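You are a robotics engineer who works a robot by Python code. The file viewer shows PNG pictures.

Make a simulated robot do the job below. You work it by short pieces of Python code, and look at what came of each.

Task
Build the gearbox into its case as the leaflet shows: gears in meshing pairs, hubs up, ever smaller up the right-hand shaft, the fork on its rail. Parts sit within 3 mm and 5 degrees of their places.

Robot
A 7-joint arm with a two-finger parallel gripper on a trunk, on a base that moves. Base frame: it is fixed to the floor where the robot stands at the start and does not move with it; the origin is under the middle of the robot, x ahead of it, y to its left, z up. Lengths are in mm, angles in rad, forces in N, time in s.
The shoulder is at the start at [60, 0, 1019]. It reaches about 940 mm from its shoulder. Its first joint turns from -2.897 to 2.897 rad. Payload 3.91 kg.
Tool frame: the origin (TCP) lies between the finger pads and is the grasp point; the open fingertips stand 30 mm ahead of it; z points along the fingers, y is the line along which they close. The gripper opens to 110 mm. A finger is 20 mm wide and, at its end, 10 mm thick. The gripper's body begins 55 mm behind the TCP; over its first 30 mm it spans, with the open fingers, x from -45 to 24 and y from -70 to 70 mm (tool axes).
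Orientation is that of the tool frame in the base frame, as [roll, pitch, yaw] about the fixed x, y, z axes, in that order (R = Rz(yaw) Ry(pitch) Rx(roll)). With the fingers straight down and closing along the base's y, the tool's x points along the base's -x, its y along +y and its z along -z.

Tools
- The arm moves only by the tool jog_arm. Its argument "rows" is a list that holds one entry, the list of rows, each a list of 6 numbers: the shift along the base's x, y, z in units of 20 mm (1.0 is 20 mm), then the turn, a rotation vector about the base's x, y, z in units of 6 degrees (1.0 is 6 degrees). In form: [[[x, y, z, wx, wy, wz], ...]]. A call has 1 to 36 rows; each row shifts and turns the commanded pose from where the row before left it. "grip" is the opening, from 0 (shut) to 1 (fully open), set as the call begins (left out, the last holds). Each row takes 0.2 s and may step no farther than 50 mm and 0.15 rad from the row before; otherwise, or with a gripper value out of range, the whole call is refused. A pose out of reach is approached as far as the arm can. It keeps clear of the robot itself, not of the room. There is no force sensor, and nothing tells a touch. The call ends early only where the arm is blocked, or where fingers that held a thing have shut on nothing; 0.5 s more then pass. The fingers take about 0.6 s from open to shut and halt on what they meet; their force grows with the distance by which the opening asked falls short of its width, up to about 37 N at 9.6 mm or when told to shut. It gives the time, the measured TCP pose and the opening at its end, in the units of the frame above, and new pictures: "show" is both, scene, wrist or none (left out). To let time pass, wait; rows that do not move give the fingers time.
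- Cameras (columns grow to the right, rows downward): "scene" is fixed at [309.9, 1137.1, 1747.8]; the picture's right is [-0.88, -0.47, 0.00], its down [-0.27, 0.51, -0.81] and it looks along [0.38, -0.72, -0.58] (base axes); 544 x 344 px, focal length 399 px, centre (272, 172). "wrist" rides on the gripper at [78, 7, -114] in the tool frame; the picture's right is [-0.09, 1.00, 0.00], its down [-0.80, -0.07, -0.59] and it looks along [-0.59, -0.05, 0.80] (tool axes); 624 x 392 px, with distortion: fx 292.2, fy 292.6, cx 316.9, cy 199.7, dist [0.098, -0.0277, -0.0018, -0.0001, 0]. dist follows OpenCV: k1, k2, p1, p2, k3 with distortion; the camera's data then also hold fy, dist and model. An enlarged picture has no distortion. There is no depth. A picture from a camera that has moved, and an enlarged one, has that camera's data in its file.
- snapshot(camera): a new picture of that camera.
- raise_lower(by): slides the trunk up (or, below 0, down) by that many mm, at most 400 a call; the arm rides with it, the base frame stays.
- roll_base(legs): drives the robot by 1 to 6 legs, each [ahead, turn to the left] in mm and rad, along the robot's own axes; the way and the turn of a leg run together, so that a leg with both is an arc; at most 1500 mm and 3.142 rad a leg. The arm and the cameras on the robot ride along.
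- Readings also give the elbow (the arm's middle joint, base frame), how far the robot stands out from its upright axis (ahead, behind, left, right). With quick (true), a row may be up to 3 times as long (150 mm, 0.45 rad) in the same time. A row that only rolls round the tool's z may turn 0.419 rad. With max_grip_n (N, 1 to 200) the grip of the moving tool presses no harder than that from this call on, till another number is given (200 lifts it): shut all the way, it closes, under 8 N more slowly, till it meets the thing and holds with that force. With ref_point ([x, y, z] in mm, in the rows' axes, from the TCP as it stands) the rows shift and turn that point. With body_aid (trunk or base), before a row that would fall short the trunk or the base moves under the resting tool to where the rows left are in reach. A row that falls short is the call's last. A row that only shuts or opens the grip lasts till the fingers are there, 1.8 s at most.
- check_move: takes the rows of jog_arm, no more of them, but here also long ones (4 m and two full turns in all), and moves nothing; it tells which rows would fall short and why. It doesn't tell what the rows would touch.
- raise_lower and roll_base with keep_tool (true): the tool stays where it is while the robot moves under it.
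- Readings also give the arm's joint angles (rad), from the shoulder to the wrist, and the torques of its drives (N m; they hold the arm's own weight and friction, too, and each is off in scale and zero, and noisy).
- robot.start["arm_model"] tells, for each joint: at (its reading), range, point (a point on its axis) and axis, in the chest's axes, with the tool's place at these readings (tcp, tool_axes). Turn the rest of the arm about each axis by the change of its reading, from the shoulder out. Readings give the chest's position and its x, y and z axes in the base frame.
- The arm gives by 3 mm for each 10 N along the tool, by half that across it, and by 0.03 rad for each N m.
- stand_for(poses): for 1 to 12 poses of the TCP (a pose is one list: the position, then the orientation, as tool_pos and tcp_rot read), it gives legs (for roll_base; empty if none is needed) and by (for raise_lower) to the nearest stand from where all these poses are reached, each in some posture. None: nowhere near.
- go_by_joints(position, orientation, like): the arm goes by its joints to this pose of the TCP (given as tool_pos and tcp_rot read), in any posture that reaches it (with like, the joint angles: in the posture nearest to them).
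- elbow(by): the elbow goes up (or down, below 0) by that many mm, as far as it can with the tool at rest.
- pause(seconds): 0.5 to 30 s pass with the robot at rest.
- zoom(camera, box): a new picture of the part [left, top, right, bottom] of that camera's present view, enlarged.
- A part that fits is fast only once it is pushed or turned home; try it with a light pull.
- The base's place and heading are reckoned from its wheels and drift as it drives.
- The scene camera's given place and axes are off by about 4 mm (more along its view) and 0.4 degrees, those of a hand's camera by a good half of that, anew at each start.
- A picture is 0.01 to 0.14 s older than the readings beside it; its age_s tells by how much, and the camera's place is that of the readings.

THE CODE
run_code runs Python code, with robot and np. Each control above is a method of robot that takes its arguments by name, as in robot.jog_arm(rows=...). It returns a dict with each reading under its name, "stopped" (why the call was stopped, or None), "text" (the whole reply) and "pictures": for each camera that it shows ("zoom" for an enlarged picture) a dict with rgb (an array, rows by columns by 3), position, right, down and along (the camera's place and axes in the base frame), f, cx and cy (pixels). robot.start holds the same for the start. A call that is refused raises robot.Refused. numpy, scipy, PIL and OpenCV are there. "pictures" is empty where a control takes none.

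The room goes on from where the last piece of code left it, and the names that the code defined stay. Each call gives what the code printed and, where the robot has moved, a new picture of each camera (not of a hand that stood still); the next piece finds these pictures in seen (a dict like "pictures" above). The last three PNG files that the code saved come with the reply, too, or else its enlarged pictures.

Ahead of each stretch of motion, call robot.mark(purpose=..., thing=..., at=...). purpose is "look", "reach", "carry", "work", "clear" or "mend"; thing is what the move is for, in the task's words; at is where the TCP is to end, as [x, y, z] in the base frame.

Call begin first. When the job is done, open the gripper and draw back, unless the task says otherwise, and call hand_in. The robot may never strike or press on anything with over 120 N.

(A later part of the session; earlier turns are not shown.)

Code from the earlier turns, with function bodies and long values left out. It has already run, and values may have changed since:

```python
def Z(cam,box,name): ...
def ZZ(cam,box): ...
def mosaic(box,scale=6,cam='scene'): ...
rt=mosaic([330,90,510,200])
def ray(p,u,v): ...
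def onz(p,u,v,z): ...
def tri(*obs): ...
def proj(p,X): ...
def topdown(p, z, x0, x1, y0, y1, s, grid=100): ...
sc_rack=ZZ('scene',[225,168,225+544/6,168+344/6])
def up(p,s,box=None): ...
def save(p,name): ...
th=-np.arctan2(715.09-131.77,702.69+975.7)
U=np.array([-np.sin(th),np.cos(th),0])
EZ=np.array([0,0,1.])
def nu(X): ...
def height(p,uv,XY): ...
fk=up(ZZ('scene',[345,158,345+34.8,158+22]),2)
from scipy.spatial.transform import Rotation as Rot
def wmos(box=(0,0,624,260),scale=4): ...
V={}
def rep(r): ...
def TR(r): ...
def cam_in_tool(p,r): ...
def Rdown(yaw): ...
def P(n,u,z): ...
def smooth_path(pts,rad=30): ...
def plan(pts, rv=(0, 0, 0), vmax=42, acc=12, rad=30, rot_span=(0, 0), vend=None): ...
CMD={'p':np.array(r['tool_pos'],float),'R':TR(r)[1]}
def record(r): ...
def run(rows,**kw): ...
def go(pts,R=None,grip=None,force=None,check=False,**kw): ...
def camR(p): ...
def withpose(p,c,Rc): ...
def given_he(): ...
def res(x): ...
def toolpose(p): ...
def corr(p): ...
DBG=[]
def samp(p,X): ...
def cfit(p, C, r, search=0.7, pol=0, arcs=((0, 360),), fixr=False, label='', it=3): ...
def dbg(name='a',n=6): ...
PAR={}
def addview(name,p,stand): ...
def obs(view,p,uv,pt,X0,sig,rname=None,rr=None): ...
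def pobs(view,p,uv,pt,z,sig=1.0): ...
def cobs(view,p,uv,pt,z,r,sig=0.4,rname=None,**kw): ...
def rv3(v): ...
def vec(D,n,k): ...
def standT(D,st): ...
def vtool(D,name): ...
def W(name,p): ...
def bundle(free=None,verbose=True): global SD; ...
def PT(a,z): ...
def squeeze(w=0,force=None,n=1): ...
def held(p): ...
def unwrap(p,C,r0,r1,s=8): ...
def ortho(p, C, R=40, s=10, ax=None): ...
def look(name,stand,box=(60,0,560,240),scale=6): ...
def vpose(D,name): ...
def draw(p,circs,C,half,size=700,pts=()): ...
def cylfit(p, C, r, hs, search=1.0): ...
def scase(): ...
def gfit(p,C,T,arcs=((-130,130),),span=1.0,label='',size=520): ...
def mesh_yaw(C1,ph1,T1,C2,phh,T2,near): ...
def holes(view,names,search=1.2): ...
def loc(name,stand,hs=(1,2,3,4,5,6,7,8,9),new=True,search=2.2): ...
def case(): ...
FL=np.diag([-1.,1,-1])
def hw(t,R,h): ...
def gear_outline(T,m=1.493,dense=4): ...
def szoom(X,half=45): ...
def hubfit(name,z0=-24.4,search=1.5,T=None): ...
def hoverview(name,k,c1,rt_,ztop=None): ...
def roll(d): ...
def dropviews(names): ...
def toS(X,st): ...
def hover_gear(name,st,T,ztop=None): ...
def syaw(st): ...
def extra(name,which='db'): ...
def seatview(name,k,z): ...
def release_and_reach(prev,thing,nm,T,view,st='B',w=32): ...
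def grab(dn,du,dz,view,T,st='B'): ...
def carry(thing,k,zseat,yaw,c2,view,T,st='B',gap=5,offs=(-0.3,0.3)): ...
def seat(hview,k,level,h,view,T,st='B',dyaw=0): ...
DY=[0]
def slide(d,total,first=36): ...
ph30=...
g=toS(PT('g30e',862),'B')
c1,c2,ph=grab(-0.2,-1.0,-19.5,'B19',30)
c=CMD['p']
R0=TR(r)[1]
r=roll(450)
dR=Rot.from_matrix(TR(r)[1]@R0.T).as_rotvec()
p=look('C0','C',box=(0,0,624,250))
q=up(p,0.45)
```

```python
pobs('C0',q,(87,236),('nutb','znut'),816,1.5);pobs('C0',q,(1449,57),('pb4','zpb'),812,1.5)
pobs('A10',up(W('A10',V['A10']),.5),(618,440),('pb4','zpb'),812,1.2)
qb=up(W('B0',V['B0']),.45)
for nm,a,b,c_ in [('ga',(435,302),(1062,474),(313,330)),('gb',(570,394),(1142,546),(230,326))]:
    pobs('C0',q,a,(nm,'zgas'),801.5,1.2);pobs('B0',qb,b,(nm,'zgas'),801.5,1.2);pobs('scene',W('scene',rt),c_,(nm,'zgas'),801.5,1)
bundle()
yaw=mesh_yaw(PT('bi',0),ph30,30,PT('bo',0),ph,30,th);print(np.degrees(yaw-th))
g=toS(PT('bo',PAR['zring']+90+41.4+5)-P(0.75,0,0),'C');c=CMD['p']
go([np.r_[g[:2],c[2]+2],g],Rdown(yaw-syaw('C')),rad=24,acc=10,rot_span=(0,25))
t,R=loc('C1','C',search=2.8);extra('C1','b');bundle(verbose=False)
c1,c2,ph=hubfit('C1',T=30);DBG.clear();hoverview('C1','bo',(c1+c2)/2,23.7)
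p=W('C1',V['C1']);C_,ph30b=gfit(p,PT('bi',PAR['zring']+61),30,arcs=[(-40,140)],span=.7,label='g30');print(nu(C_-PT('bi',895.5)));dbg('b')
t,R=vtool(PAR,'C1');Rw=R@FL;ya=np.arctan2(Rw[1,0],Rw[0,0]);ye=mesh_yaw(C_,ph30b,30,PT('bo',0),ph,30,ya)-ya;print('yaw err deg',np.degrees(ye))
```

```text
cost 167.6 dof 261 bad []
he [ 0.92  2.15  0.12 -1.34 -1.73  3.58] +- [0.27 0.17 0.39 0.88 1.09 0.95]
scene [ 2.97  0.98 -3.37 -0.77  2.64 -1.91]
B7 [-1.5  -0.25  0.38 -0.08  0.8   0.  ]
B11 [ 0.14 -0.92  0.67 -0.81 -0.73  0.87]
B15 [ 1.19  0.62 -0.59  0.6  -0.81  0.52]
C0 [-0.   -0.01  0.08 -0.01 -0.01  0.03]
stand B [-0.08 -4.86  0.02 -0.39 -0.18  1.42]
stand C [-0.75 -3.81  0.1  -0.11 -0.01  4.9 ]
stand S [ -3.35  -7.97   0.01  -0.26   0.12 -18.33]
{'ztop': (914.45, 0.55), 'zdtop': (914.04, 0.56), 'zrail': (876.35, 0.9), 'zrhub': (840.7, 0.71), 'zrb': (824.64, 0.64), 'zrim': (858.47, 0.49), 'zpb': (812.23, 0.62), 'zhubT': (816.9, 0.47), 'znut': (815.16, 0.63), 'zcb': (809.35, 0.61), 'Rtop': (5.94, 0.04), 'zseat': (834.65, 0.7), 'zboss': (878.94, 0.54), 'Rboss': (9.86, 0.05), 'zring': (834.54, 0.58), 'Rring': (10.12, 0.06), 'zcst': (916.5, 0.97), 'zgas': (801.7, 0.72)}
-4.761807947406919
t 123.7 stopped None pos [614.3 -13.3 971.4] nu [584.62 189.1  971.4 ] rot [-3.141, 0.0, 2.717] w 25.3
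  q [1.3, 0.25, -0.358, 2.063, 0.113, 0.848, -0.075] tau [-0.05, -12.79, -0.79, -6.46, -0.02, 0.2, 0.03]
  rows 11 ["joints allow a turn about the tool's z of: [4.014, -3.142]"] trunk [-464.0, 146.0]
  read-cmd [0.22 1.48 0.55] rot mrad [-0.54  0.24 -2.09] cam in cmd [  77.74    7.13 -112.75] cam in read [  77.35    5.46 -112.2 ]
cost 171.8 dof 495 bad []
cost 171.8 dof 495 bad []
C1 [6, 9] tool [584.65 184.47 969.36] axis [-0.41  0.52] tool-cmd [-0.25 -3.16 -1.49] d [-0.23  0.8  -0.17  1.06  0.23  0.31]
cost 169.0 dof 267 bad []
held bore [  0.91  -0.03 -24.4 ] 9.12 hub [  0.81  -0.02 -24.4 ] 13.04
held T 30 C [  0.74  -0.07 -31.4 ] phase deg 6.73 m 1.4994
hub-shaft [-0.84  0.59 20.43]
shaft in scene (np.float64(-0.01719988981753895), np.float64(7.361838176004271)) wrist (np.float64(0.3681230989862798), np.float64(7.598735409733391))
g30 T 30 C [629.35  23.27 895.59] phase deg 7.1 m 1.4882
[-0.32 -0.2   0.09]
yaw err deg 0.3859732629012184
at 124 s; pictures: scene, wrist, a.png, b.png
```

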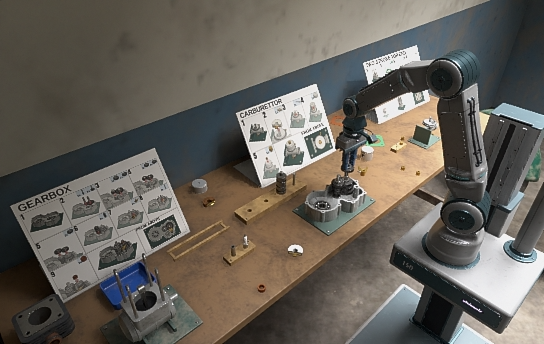

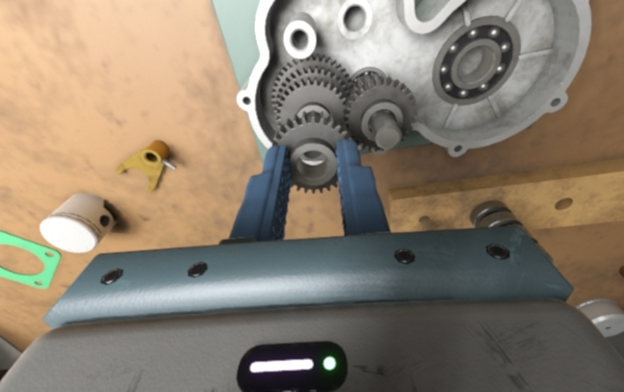

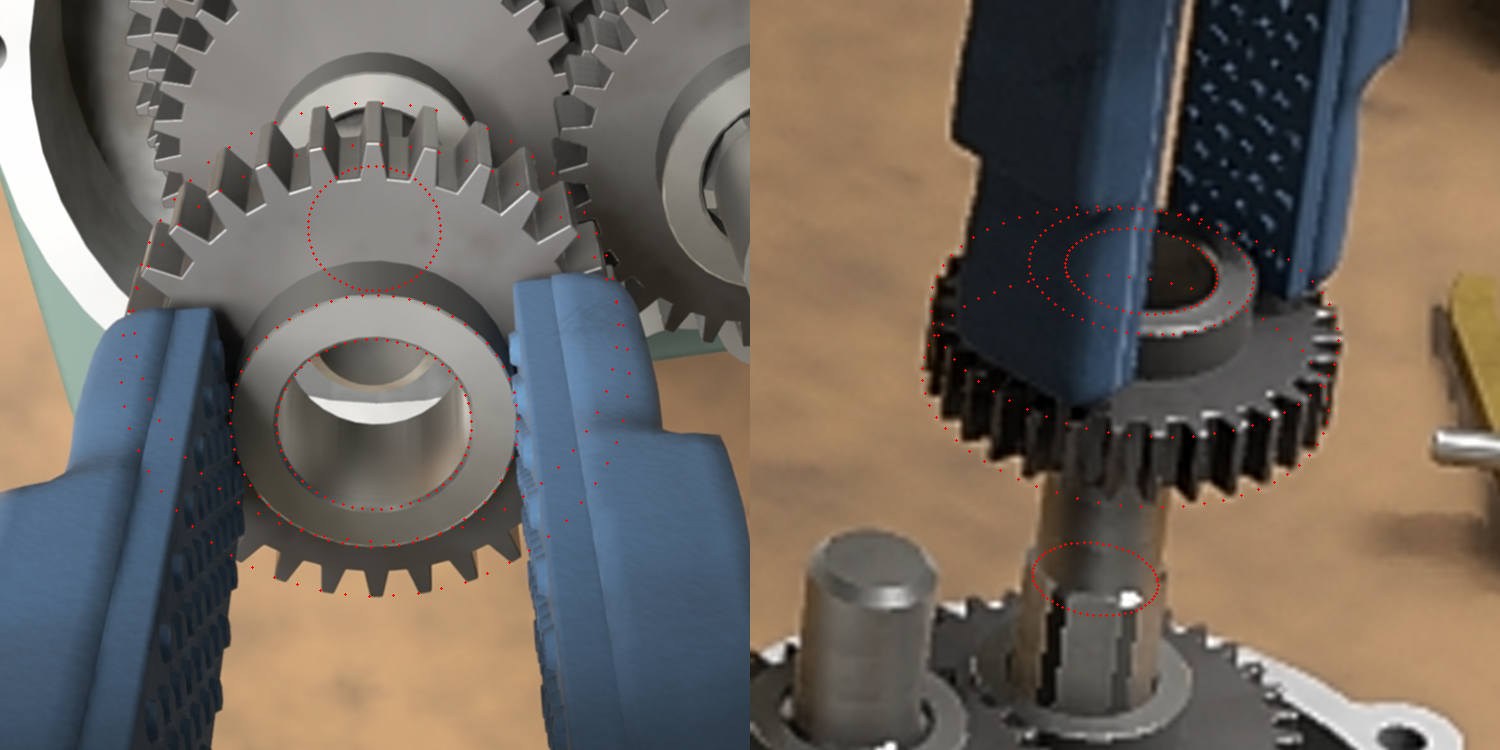

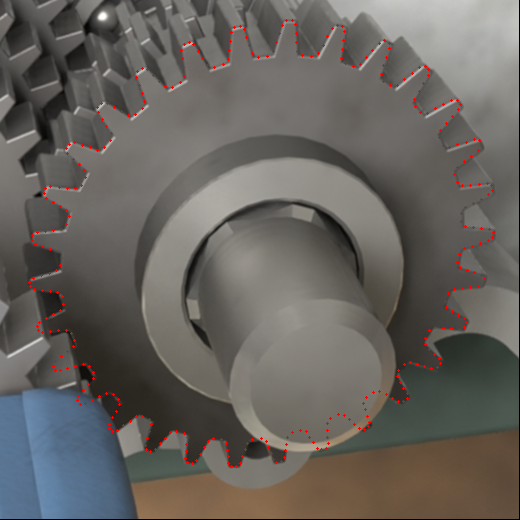

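```python
DY[0]=ye
ph30o=seat('C1','bo',4,np.array([0.6,-0.02,-24.0]),'C2',30,st='C')
p=W('A2',V['A2']);D0=PT('rdrum','zdtop');print(nu(D0))
print(cfit(p,D0-14*EZ,18.7,search=1,arcs=[(110,250)]));DBG.clear()
ps=W('scene',sc_rack)
print(cylfit(ps,D0-45*EZ,19,np.linspace(-25,25,40),1.5)[:2],cylfit(ps,D0-7*EZ,7,np.linspace(-3,3,9),1)[:2])
cir=[(D0,5.9),(D0-14*EZ,7),(D0-14*EZ,19)]+[(D0-z*EZ,19) for z in(28,36,52,60,74,81,92)]
save(np.hstack([draw(p,cir,D0-35*EZ,50,750),draw(ps,cir,D0-45*EZ,55,750)]),'b')
```

```text
move [  1.1   -0.62 -42.83]
t 125.5 stopped None pos [612.9 -16.6 926.9] nu [584.38 185.53 926.9 ] rot [3.137, 0.0, 2.728] w 25.3
  q [1.326, 0.332, -0.34, 2.101, 0.168, 0.735, -0.136] tau [0.55, -12.22, -1.78, -5.57, -0.32, -0.27, 0.08]
  rows 7 ["joints allow a turn about the tool's z of: [4.014, -3.665]"] trunk [-464.0, 146.0]
  read-cmd [-2.01 -0.87 -0.12] rot mrad [ 4.2  -1.85  2.17] cam in cmd [  76.95    7.38 -114.08] cam in read [  75.44    9.68 -114.16]
cost 184.1 dof 507 bad []
cost 184.1 dof 507 bad []
C2 [6, 9] tool [585.7  183.29 926.54] axis [-1.6   1.61] tool-cmd [-0.3  -3.72 -0.48] d [-1.19 -1.05 -0.3  -0.72  0.86 -1.78]
cost 188.3 dof 511 bad []
held bore [  0.62   0.16 -24.4 ] 8.83 hub [  0.8   -0.01 -24.4 ] 13.06
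held T 30 C [  0.74  -0.06 -31.4 ] phase deg 6.77 m 1.501
hub top - nominal [ 0.18 -0.76 -0.57]
[749.38 350.44 914.06]
(array([822.85,  85.41, 900.06]), np.float64(18.7675761544822))
(np.float64(-0.05720255333103452), np.float64(18.542009613726048)) (np.float64(0.08397964542856462), np.float64(6.88774270642181))
at 125 s; pictures: scene, wrist, a.png, b.png
```

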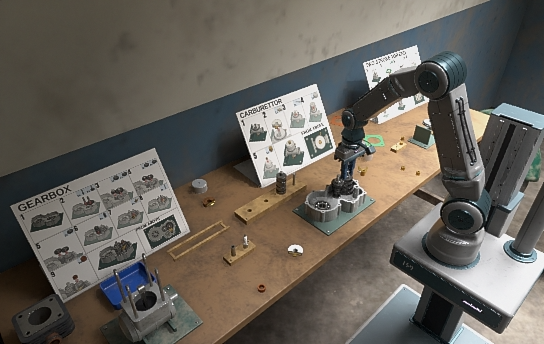

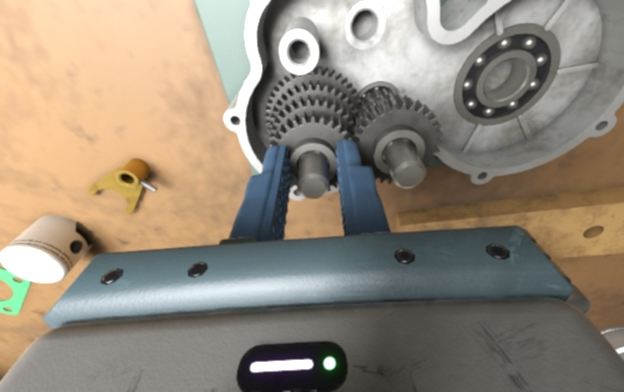

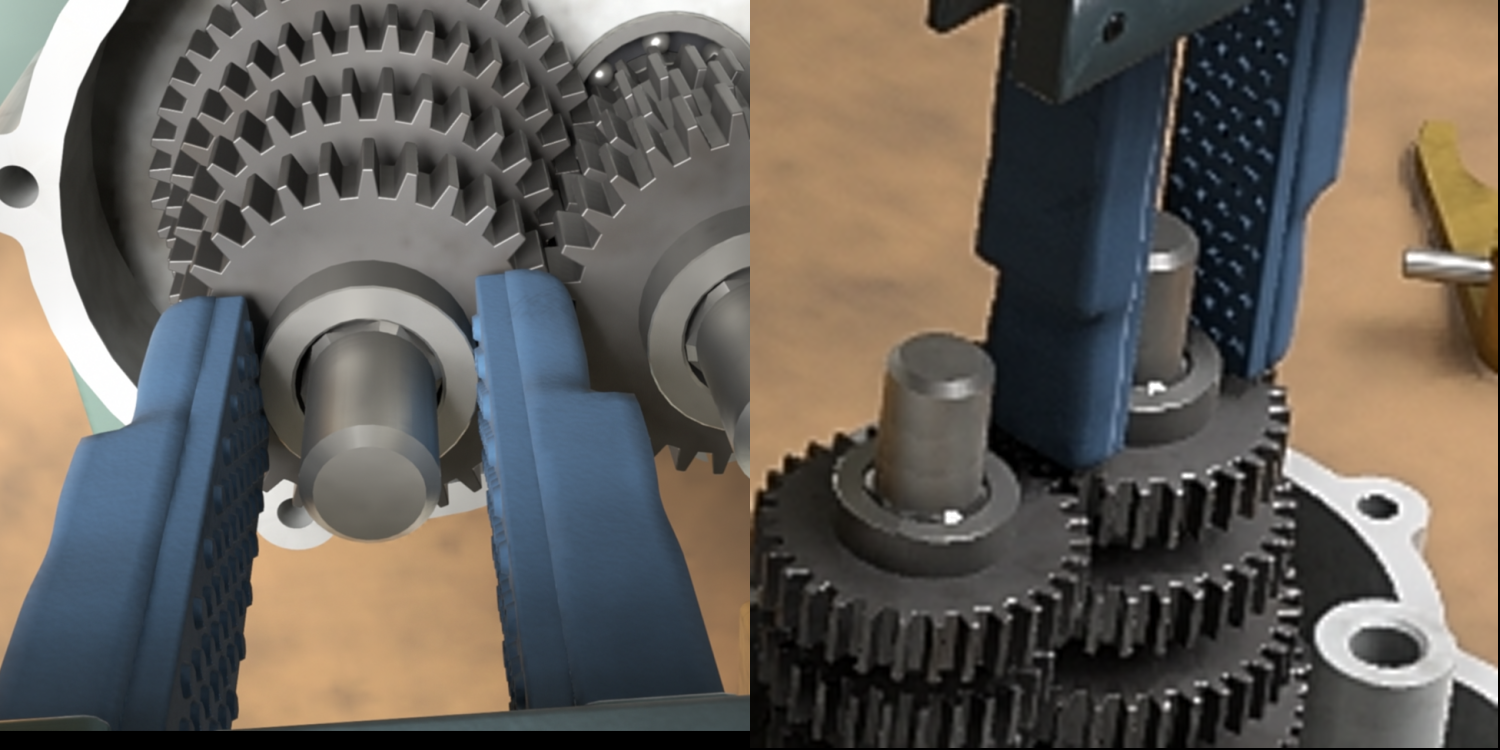

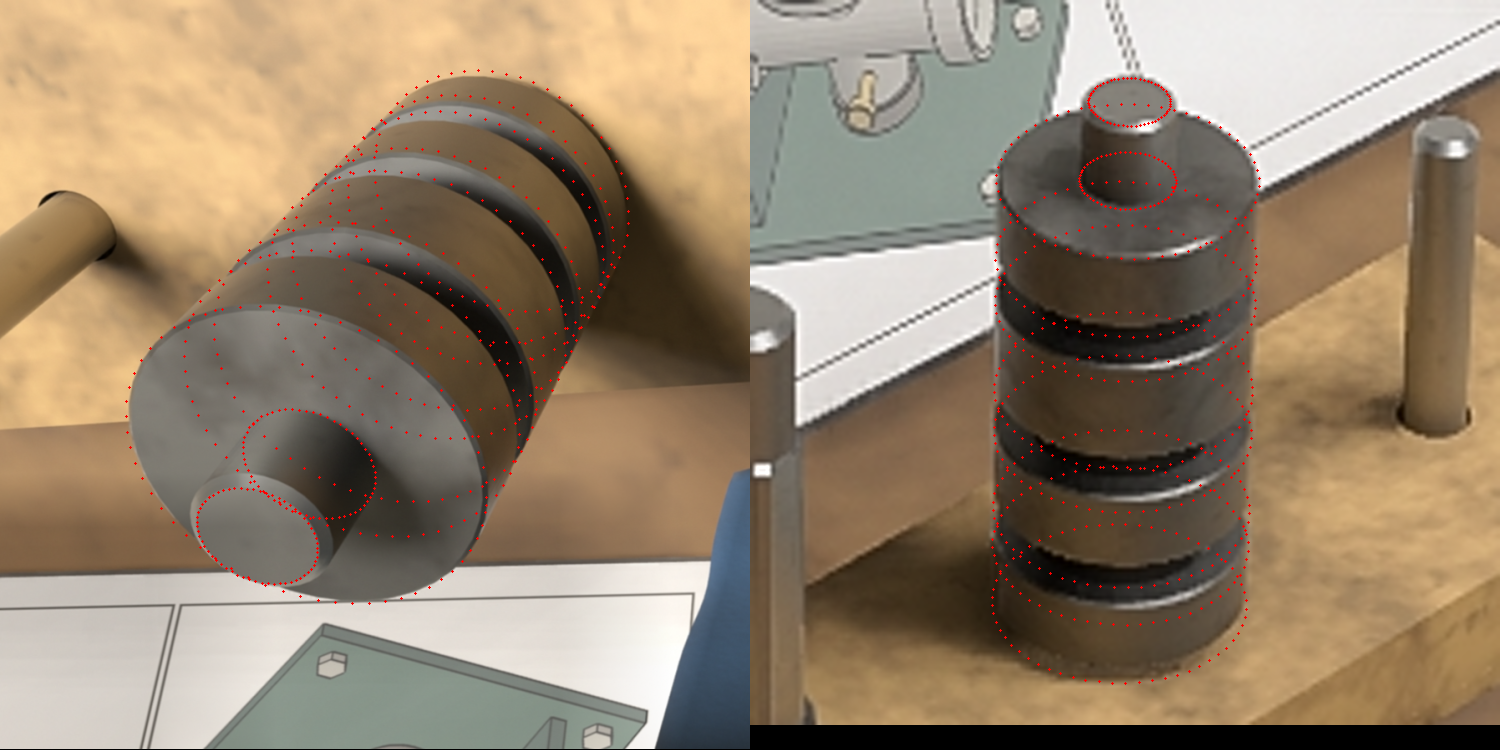

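```python
c=CMD['p'];robot.mark(purpose='clear',thing='last gear',at=(c+38*EZ).round().tolist())
squeeze(32);go([c+38*EZ],acc=14)
t,R=loc('C3','C');extra('C3','db');DBG.clear();bundle(verbose=False)
seatview('C3','bo',885)
g=toS(PT('rdrum','zdtop')-9*EZ,'C')+0.6*EZ
robot.mark(purpose='reach',thing='shift drum',at=g.round().tolist())
c=CMD['p'];r=go([c+P(10,10,18),g+78*EZ,g],Rdown(th+0.0),rad=[15,32],grip=56,acc=11,rot_span=(10,50))
p=look('C4','C');hp=held(p)
print(cfit(hp,[0,0,9],5.9,search=2));print(cfit(hp,[0,0,-5],18.6,search=2));dbg('b');save(up(p,.5),'c')
```

```text
t 126.0 stopped None pos [613.7 -17.2 926.4] nu [585.33 185.22 926.4 ] rot [-3.139, 0.004, 2.726] w 32.1
  q [1.323, 0.328, -0.344, 2.11, 0.161, 0.723, -0.131] tau [-0.65, -12.88, -1.16, -5.08, -0.1, -0.04, 0.01]
  rows 1 ["joints allow a turn about the tool's z of: [4.014, -3.665]"] trunk [-464.0, 146.0]
  read-cmd [-1.21 -1.47 -0.62] rot mrad [-3.99 -2.61  0.16] cam in cmd [  77.91    5.1  -111.98] cam in read [  76.94    6.65 -112.93]
t 127.3 stopped None pos [614.2 -14.5 963.6] nu [584.92 187.94 963.6 ] rot [-3.137, 0.004, 2.726] w 32.1
  q [1.297, 0.257, -0.367, 2.072, 0.12, 0.827, -0.093] tau [-0.24, -12.37, -0.27, -6.16, -0.1, 0.17, 0.01]
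  rows 4 ["joints allow a turn about the tool's z of: [4.014, -3.142]"] trunk [-464.0, 146.0]
  read-cmd [-0.71  1.23 -1.42] rot mrad [-5.82 -1.8   0.16] cam in cmd [  79.54    5.58 -112.78] cam in read [  77.94    4.23 -114.53]
cost 173.8 dof 509 bad []
cost 173.8 dof 509 bad []
C3 [6, 7, 9] tool [584.31 182.88 963.57] axis [ 2.54 -3.8 ] tool-cmd [-1.69 -4.13 -1.44] d [ 0.47  0.67 -0.31  0.89 -0.66 -0.65]
cost 173.4 dof 277 bad []
t 130.0 stopped None pos [823.7  86.3 903.9] nu [749.72 351.93 903.9 ] rot [3.14, 0.005, 2.808] w 56.3
  q [1.18, 0.745, -0.222, 1.438, 0.182, 0.974, 0.112] tau [-0.55, -21.36, -1.41, -6.74, 0.07, 0.08, -0.01]
  rows 11 ["joints allow a turn about the tool's z of: [3.316, -3.84]"] trunk [-464.0, 146.0]
  read-cmd [-0.43 -0.37 -1.75] rot mrad [-0.13 -5.25  0.9 ] cam in cmd [  76.79    5.21 -111.85] cam in read [  75.94    5.95 -113.97]
(array([1.28, 1.82, 9.  ]), np.float64(7.121258035387401))
(array([ 1.36,  1.73, -5.  ]), np.float64(19.219277536076106))
at 130 s; pictures: scene, wrist, a.png, b.png, c.png
```

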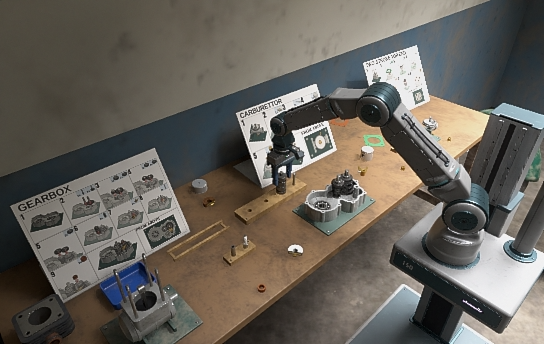

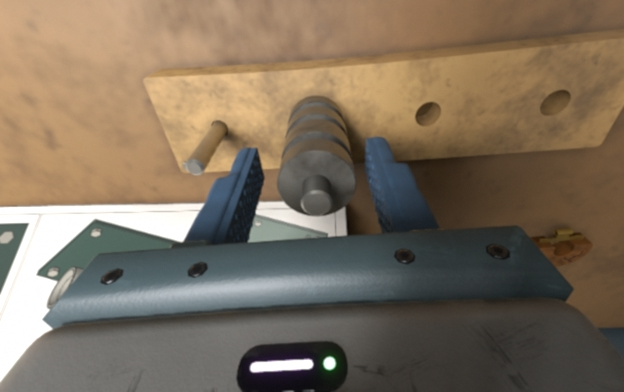

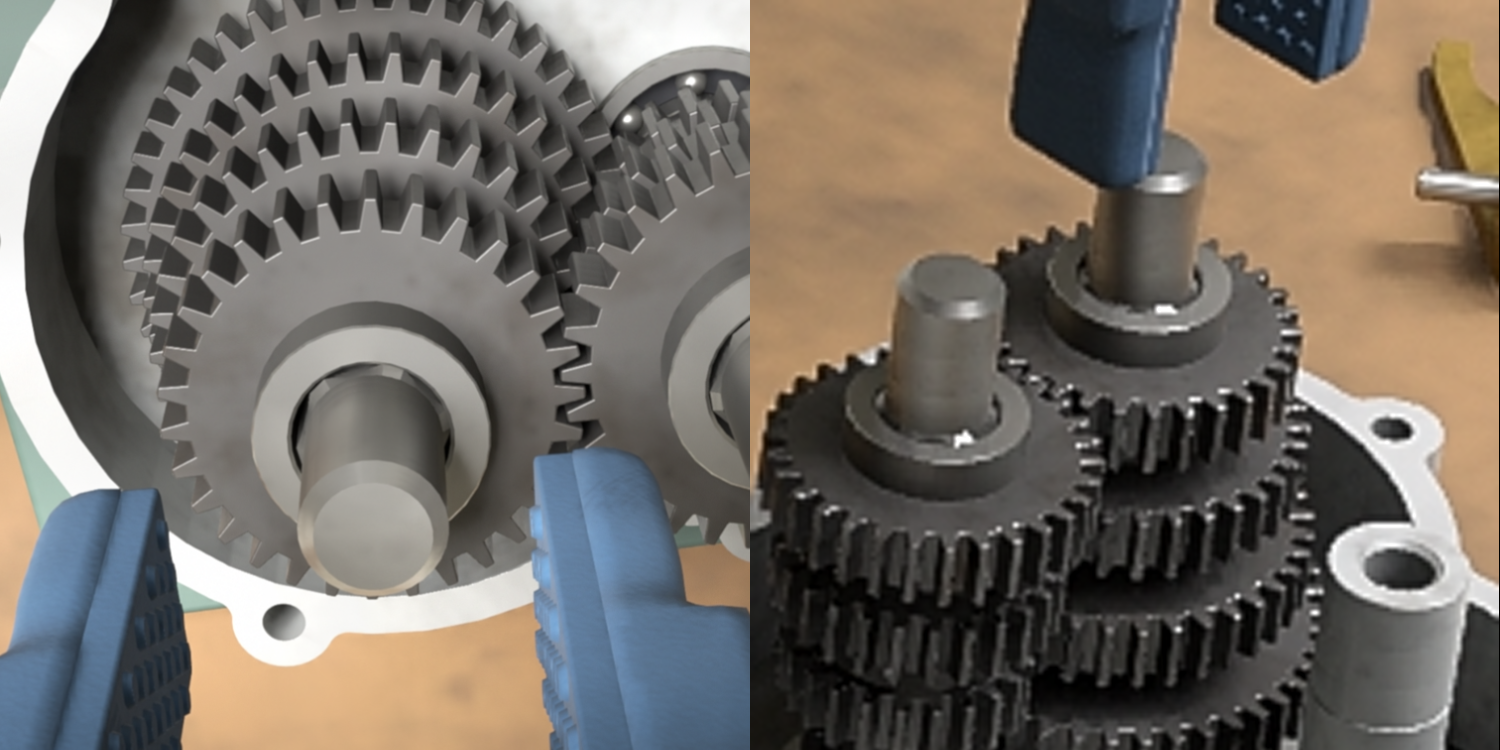

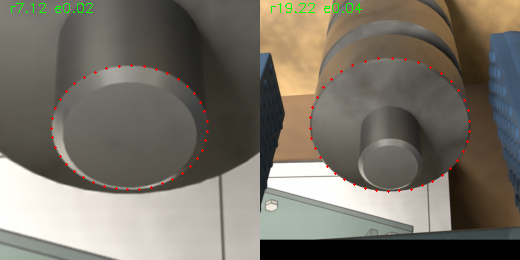

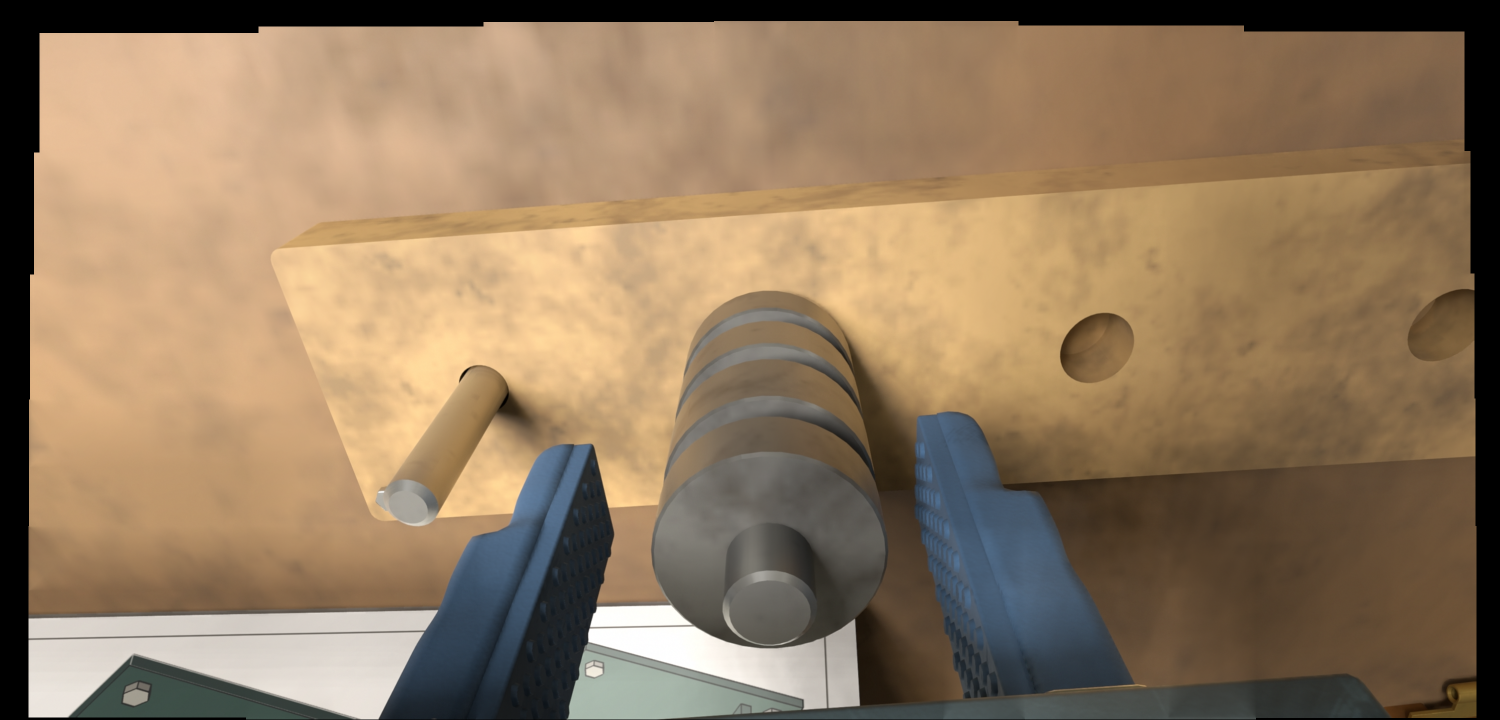

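```python
cobs('C4',p,(409*2,505*2),('rrail','zrail'),876.3,3.45,sig=.8,search=.4);cobs('C4',p,(769*2,612*2),('rdrum','zdtop'),914,5.9,sig=.8,search=.4);DBG.clear();bundle(verbose=False)
r=run([list(P(0,1.5,0.8)/20)+[0,0,0],[0]*6,[0]*6],grip=0)
assert 34<r['width']<39
robot.mark(purpose='carry',thing='shift drum',at=toS(PT('bd',915),'C').round().tolist())
c=CMD['p'];g=toS(PT('bd',PAR['zseat']+94+7),'C')+P(0.3,0.3,1.3)
r=go([c+135*EZ,np.r_[g[:2],c[2]+138],g],rad=[70,24],acc=9)
t,R=loc('C5','C');extra('C5','b');bundle(verbose=False);DBG.clear();t,R=vtool(PAR,'C5')
hp=held(V['C5']);a_,_=cfit(hp,[0.8,0,10],5.9,search=.6);b_,rr=cfit(hp,[0.8,0,-4],18.9,search=1.2);print(a_,_,b_,rr);dbg('b')
save(up(V['C5'],.5),'c')
H=hw(t,R,a_);cir=[(H,5.9),(H-14*EZ,18.7),(H-90*EZ,18.6),(H-103*EZ,7)]
s_=szoom(H-50*EZ);print(nu(H-PT('bd','zseat')),[cylfit(s_,H-z*EZ,18.6,np.linspace(-3,3,9),1.5)[:2] for z in(44,65,84)])
save(np.hstack([draw(W('C5',V['C5']),cir,H-35*EZ,45,750),draw(s_,cir,H-60*EZ,60,750)]),'a')
```

```text
cost 181.2 dof 281 bad []
t 131.3 stopped None pos [823.2  86.9 905. ] nu [749.05 352.33 905.  ] rot [-3.139, 0.007, 2.809] w 37.7
  q [1.175, 0.744, -0.223, 1.44, 0.18, 0.972, 0.117] tau [-0.76, -22.34, -1.2, -7.2, 0.17, 0.15, 0.04]
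  rows 3 ["joints allow a turn about the tool's z of: [3.316, -3.84]"] trunk [-464.0, 146.0]
  read-cmd [-1.42 -1.19 -1.45] rot mrad [-4.74 -5.77  1.89] cam in cmd [  77.8     5.69 -110.25] cam in read [  76.05    7.13 -112.25]
t 135.4 stopped None pos [583.   37.7 936.7] nu [538.31 227.   936.7 ] rot [-3.141, 0.007, 2.809] w 37.7
  q [1.189, 0.204, -0.358, 2.251, 0.112, 0.696, -0.068] tau [-0.03, -11.42, -0.48, -6.27, 0.12, 0.01, -0.05]
  rows 16 ["joints allow a turn about the tool's z of: [4.014, -3.142]"] trunk [-464.0, 146.0]
  read-cmd [ 0.82  0.55 -0.65] rot mrad [-2.85 -6.42  1.89] cam in cmd [  77.23    7.2  -112.05] cam in read [  77.01    6.49 -113.25]
cost 185.1 dof 541 bad []
cost 184.9 dof 541 bad []
C5 [1, 2, 3, 4, 5, 6] tool [537.7  223.51 935.51] axis [5.76 0.43] tool-cmd [-0.03 -2.7  -1.83] d [-0.23  0.4   0.26 -0.09 -0.54  1.07]
cost 189.5 dof 295 bad []
[ 0.23 -0.42 10.  ] 6.092479869895757 [-0.21  0.09 -4.  ] 18.774385695686743
[  0.85   0.51 110.73] [(np.float64(-0.2846091013511547), np.float64(19.51783600689984)), (np.float64(-0.42233518634782463), np.float64(19.377525712200242)), (np.float64(0.7104105742636406), np.float64(18.035731452433172))]
at 135 s; pictures: scene, wrist, b.png, c.png, a.png
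```

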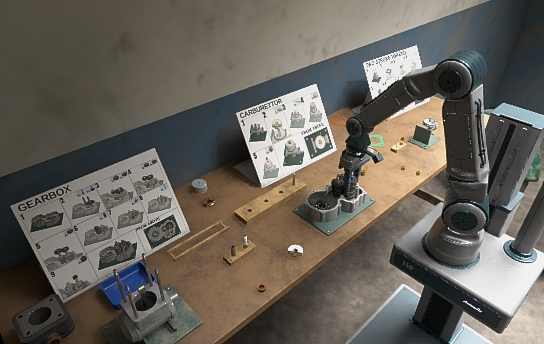

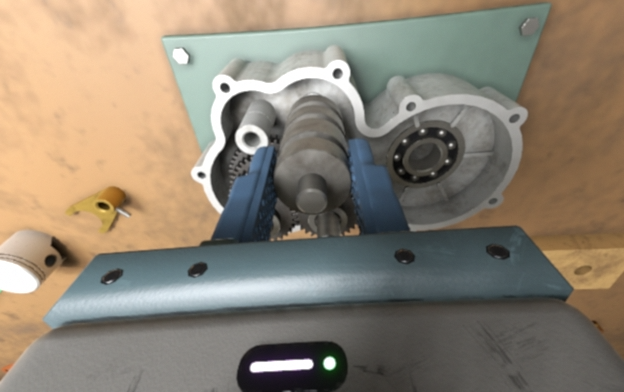

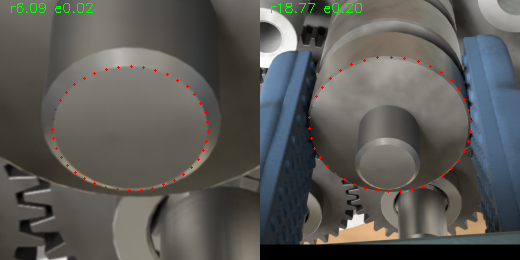

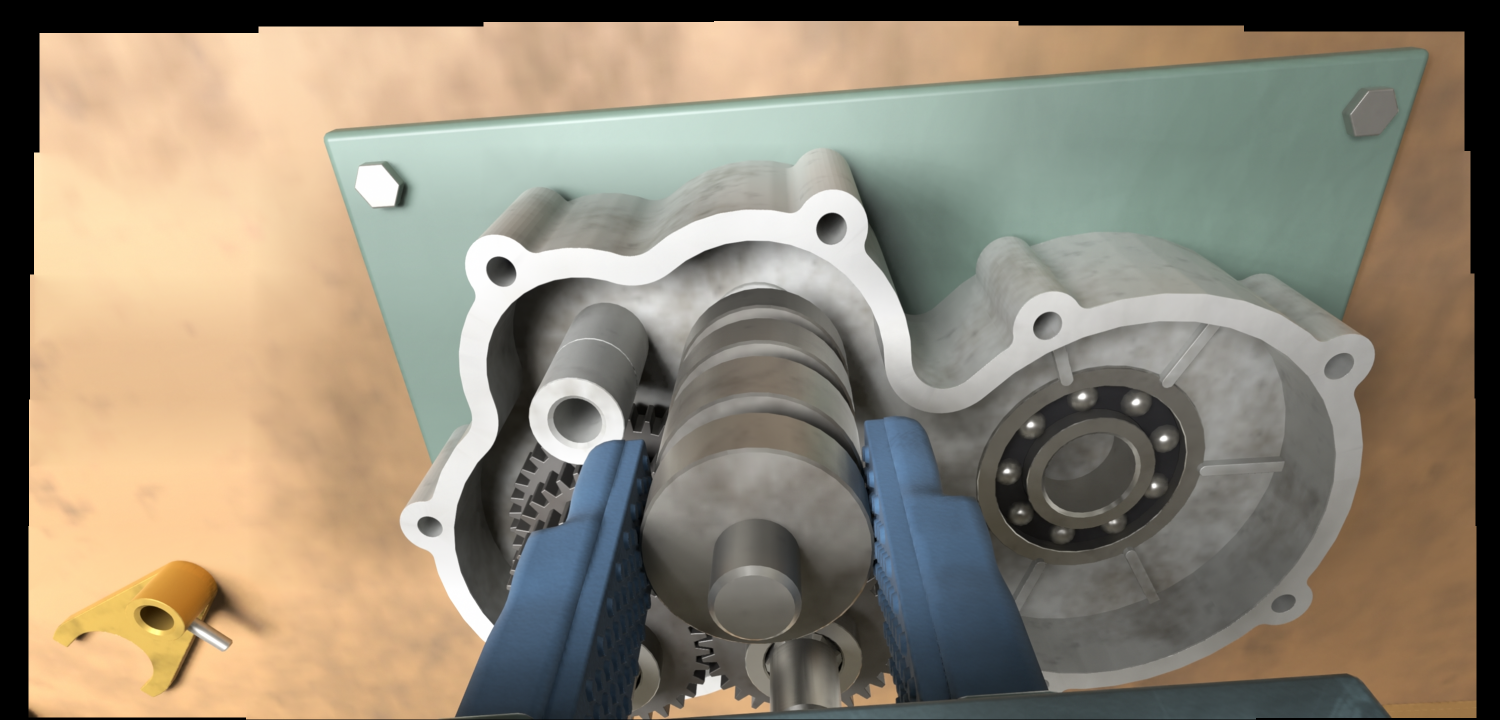

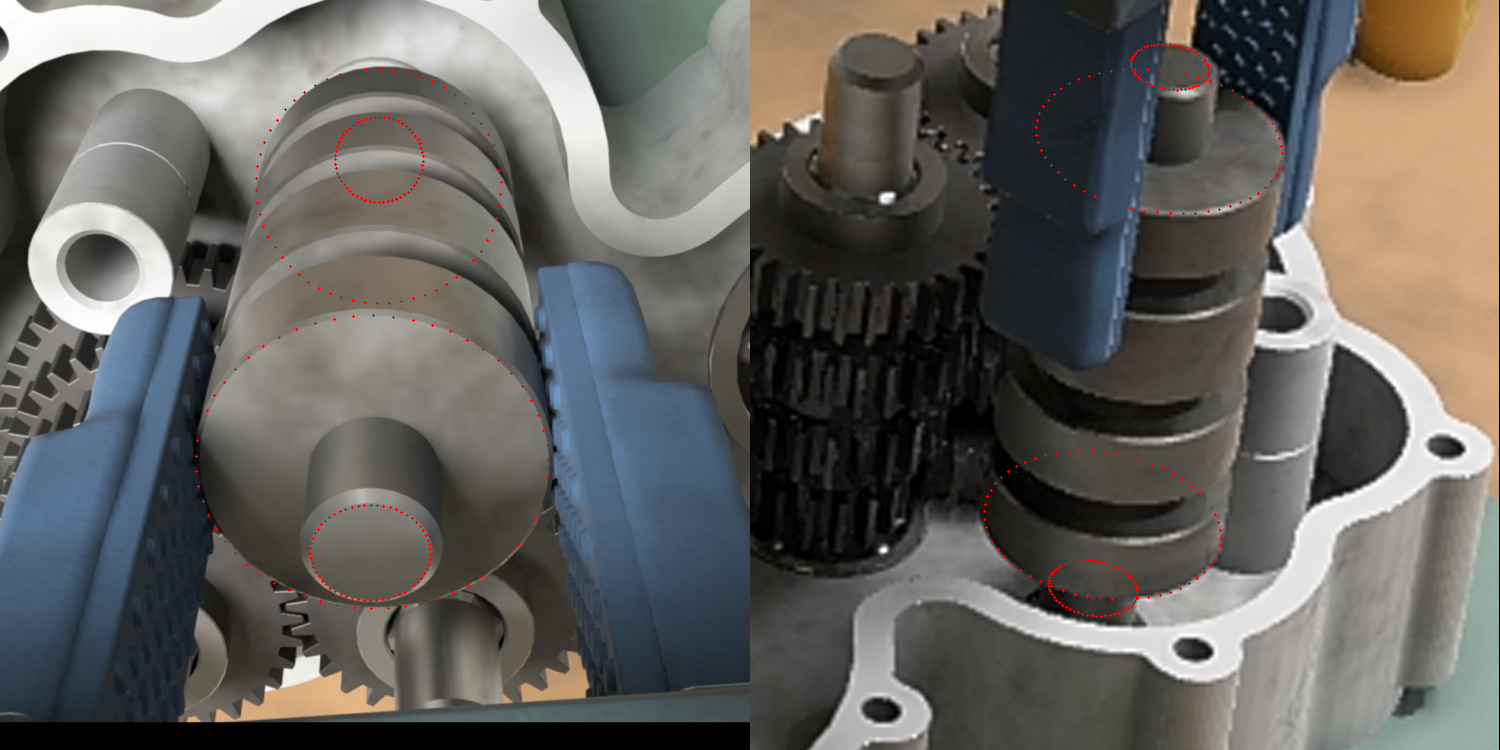

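```python
t,R=vtool(PAR,'C5');d=PT('bd',PAR['zseat']+80)-t;print(nu(d))
CMD['R']=rv3(-4*U)@CMD['R']
c=CMD['p']+np.r_[d[:2],0]
r=go([c-3*EZ,c+(d[2]-1.3)*EZ],Rdown(th),rad=2,acc=4,vmax=7)
t,R=loc('C6','C');hp=held(V['C6']);b_,rr=cfit(hp,[0,0,-4],18.8,search=.8);DBG.clear();print(b_,rr,'drum top - nominal',nu(hw(t,R,[0,0,10])-PT('bd',PAR['zseat']+90)))
seatview('C6','bd',875)
```

```text
[ -0.68  -0.92 -20.73]
t 137.0 stopped None pos [582.1  36.  915. ] nu [538.02 225.1  915.  ] rot [3.137, 0.005, 2.808] w 37.7
  q [1.255, 0.246, -0.298, 2.271, 0.129, 0.634, -0.091] tau [0.54, -11.11, -0.92, -4.21, -0.24, 0.42, 0.04]
  rows 5 ["joints allow a turn about the tool's z of: [4.014, -3.665]"] trunk [-464.0, 146.0]
  read-cmd [ 0.86 -0.5  -0.31] rot mrad [ 2.7  -6.23  0.91] cam in cmd [  77.02    5.52 -112.39] cam in read [  77.43    6.3  -113.06]
cost 203.5 dof 561 bad []
cost 203.6 dof 561 bad []
C6 [1, 2, 3, 4, 5, 6] tool [537.35 221.82 913.94] axis [2.82 1.42] tool-cmd [ 0.31 -3.47 -1.37] d [ 0.11  0.32  0.49 -3.11  2.43 -1.21]
[-0.27 -0.03 -4.  ] 18.911520828311577 drum top - nominal [ 0.29 -0.95 -0.78]
at 137 s; pictures: scene, wrist, a.png
```

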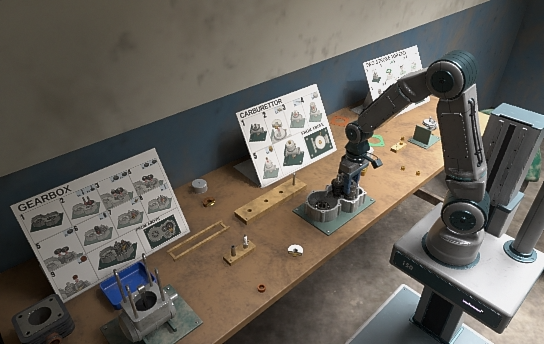

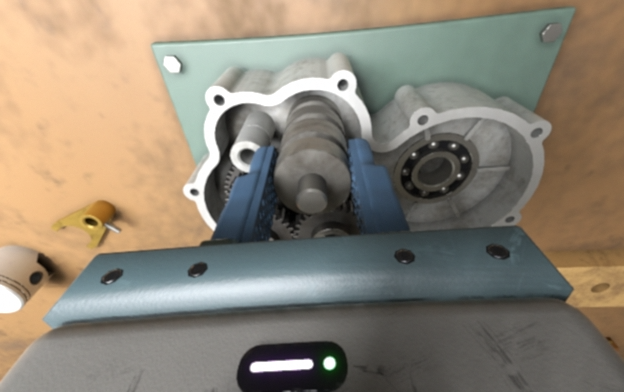

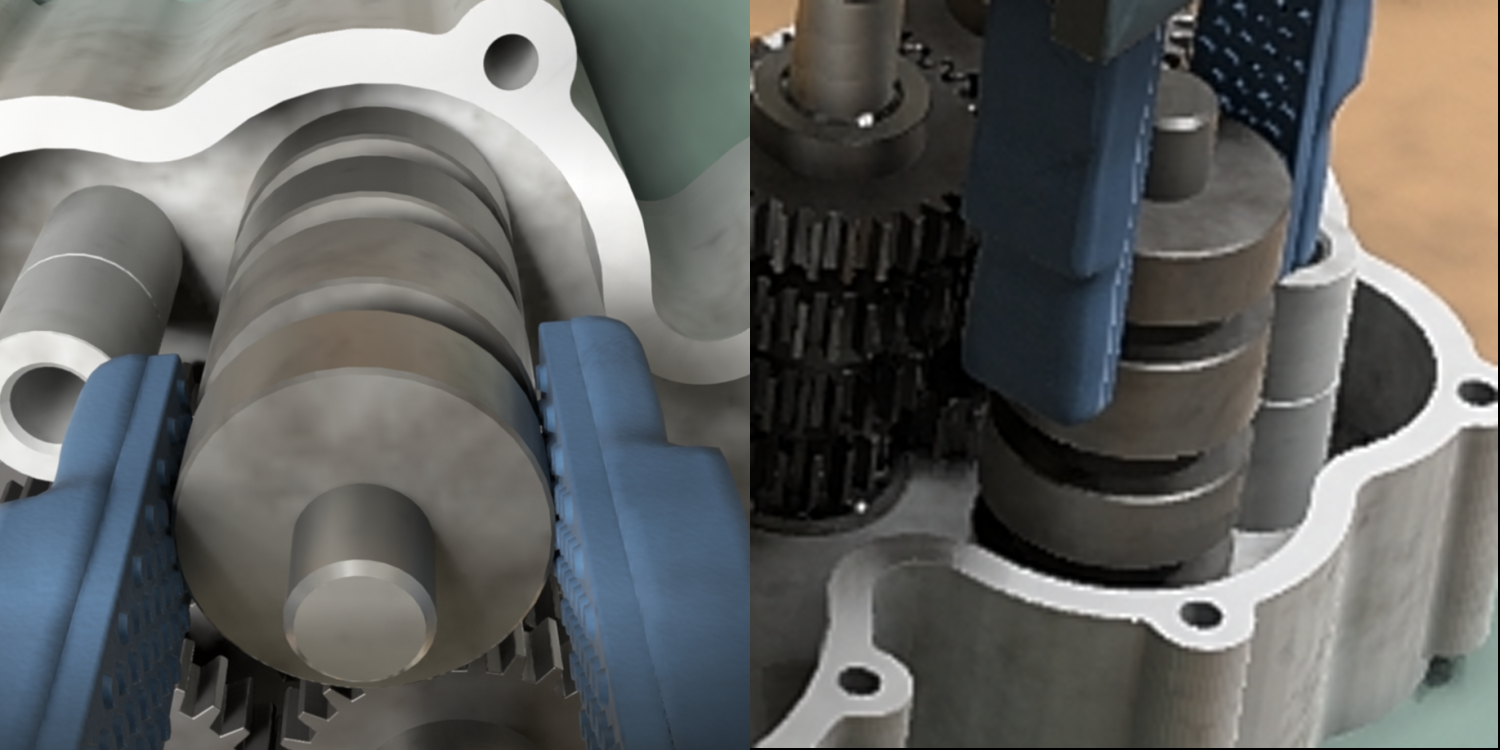

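```python
dropviews(['C6'])
pa=W('A10',V['A10']);pb=W('B3',V['B3']);pc=W('C0',V['C0']);pd=W('C5',V['C5']);ps=W('scene',fk)
X,e=tri((pa,269*2,389*2),(pd,154*2,617*2),(ps,571,398));print('hub top',nu(X),e)
for nm in['A10','B3','C1','C5']:print(cobs(nm,W(nm,V[nm]),X,('fork','zfork'),0,6.1,sig=1,search=.6))
pobs('scene',ps,(571,398),('fork','zfork'),820,2.5)
dbg('c');bundle(verbose=False);FH=PT('fork','zfork');print(nu(FH))
pa=W('A10',V['A10']);pb=W('B3',V['B3']);pc=W('C0',V['C0']);pd=W('C5',V['C5']);ps=W('scene',fk)
print('pin end',[nu(tri((pa,334*2,432*2),(pc,1139/.45,66/.45),(ps,391,419),(pd,227*2,646*2))[0])])
print('tine',nu(tri((pa,245*2,493*2),(pc,986/.45,172/.45),(ps,416,243))[0]),nu(tri((pa,153*2,417*2),(pc,921/.45,79/.45),(ps,706,272))[0]))
Cc=FH+P(15,-15,0);Cc[2]=805
save(np.hstack([ortho(pa,Cc,45,9),ortho(pc,Cc,45,9)]),'a')
save(np.hstack([draw(pd,[],Cc,55,800),draw(W('A5',V['A5']),[],Cc,55,800)]),'b')
```

```text
hub top [618.79  15.44 822.07] [0.53, 0.48, 1.01]
(array([ 590.07, -188.49,  822.07]), np.float64(5.153718286064714))
(array([ 589.96, -188.37,  822.07]), np.float64(5.231768927766859))
(array([ 590.09, -188.33,  822.07]), np.float64(5.148465892026651))
(array([ 589.87, -188.13,  822.07]), np.float64(5.135477427067417))
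cost 193.0 dof 302 bad []
[619.31  15.65 821.93]
pin end [array([637.63,  27.74, 815.28])]
tine [666.83 -19.72 805.32] [635.69 -41.45 805.26]
at 137 s; pictures: c.png, a.png, b.png
```

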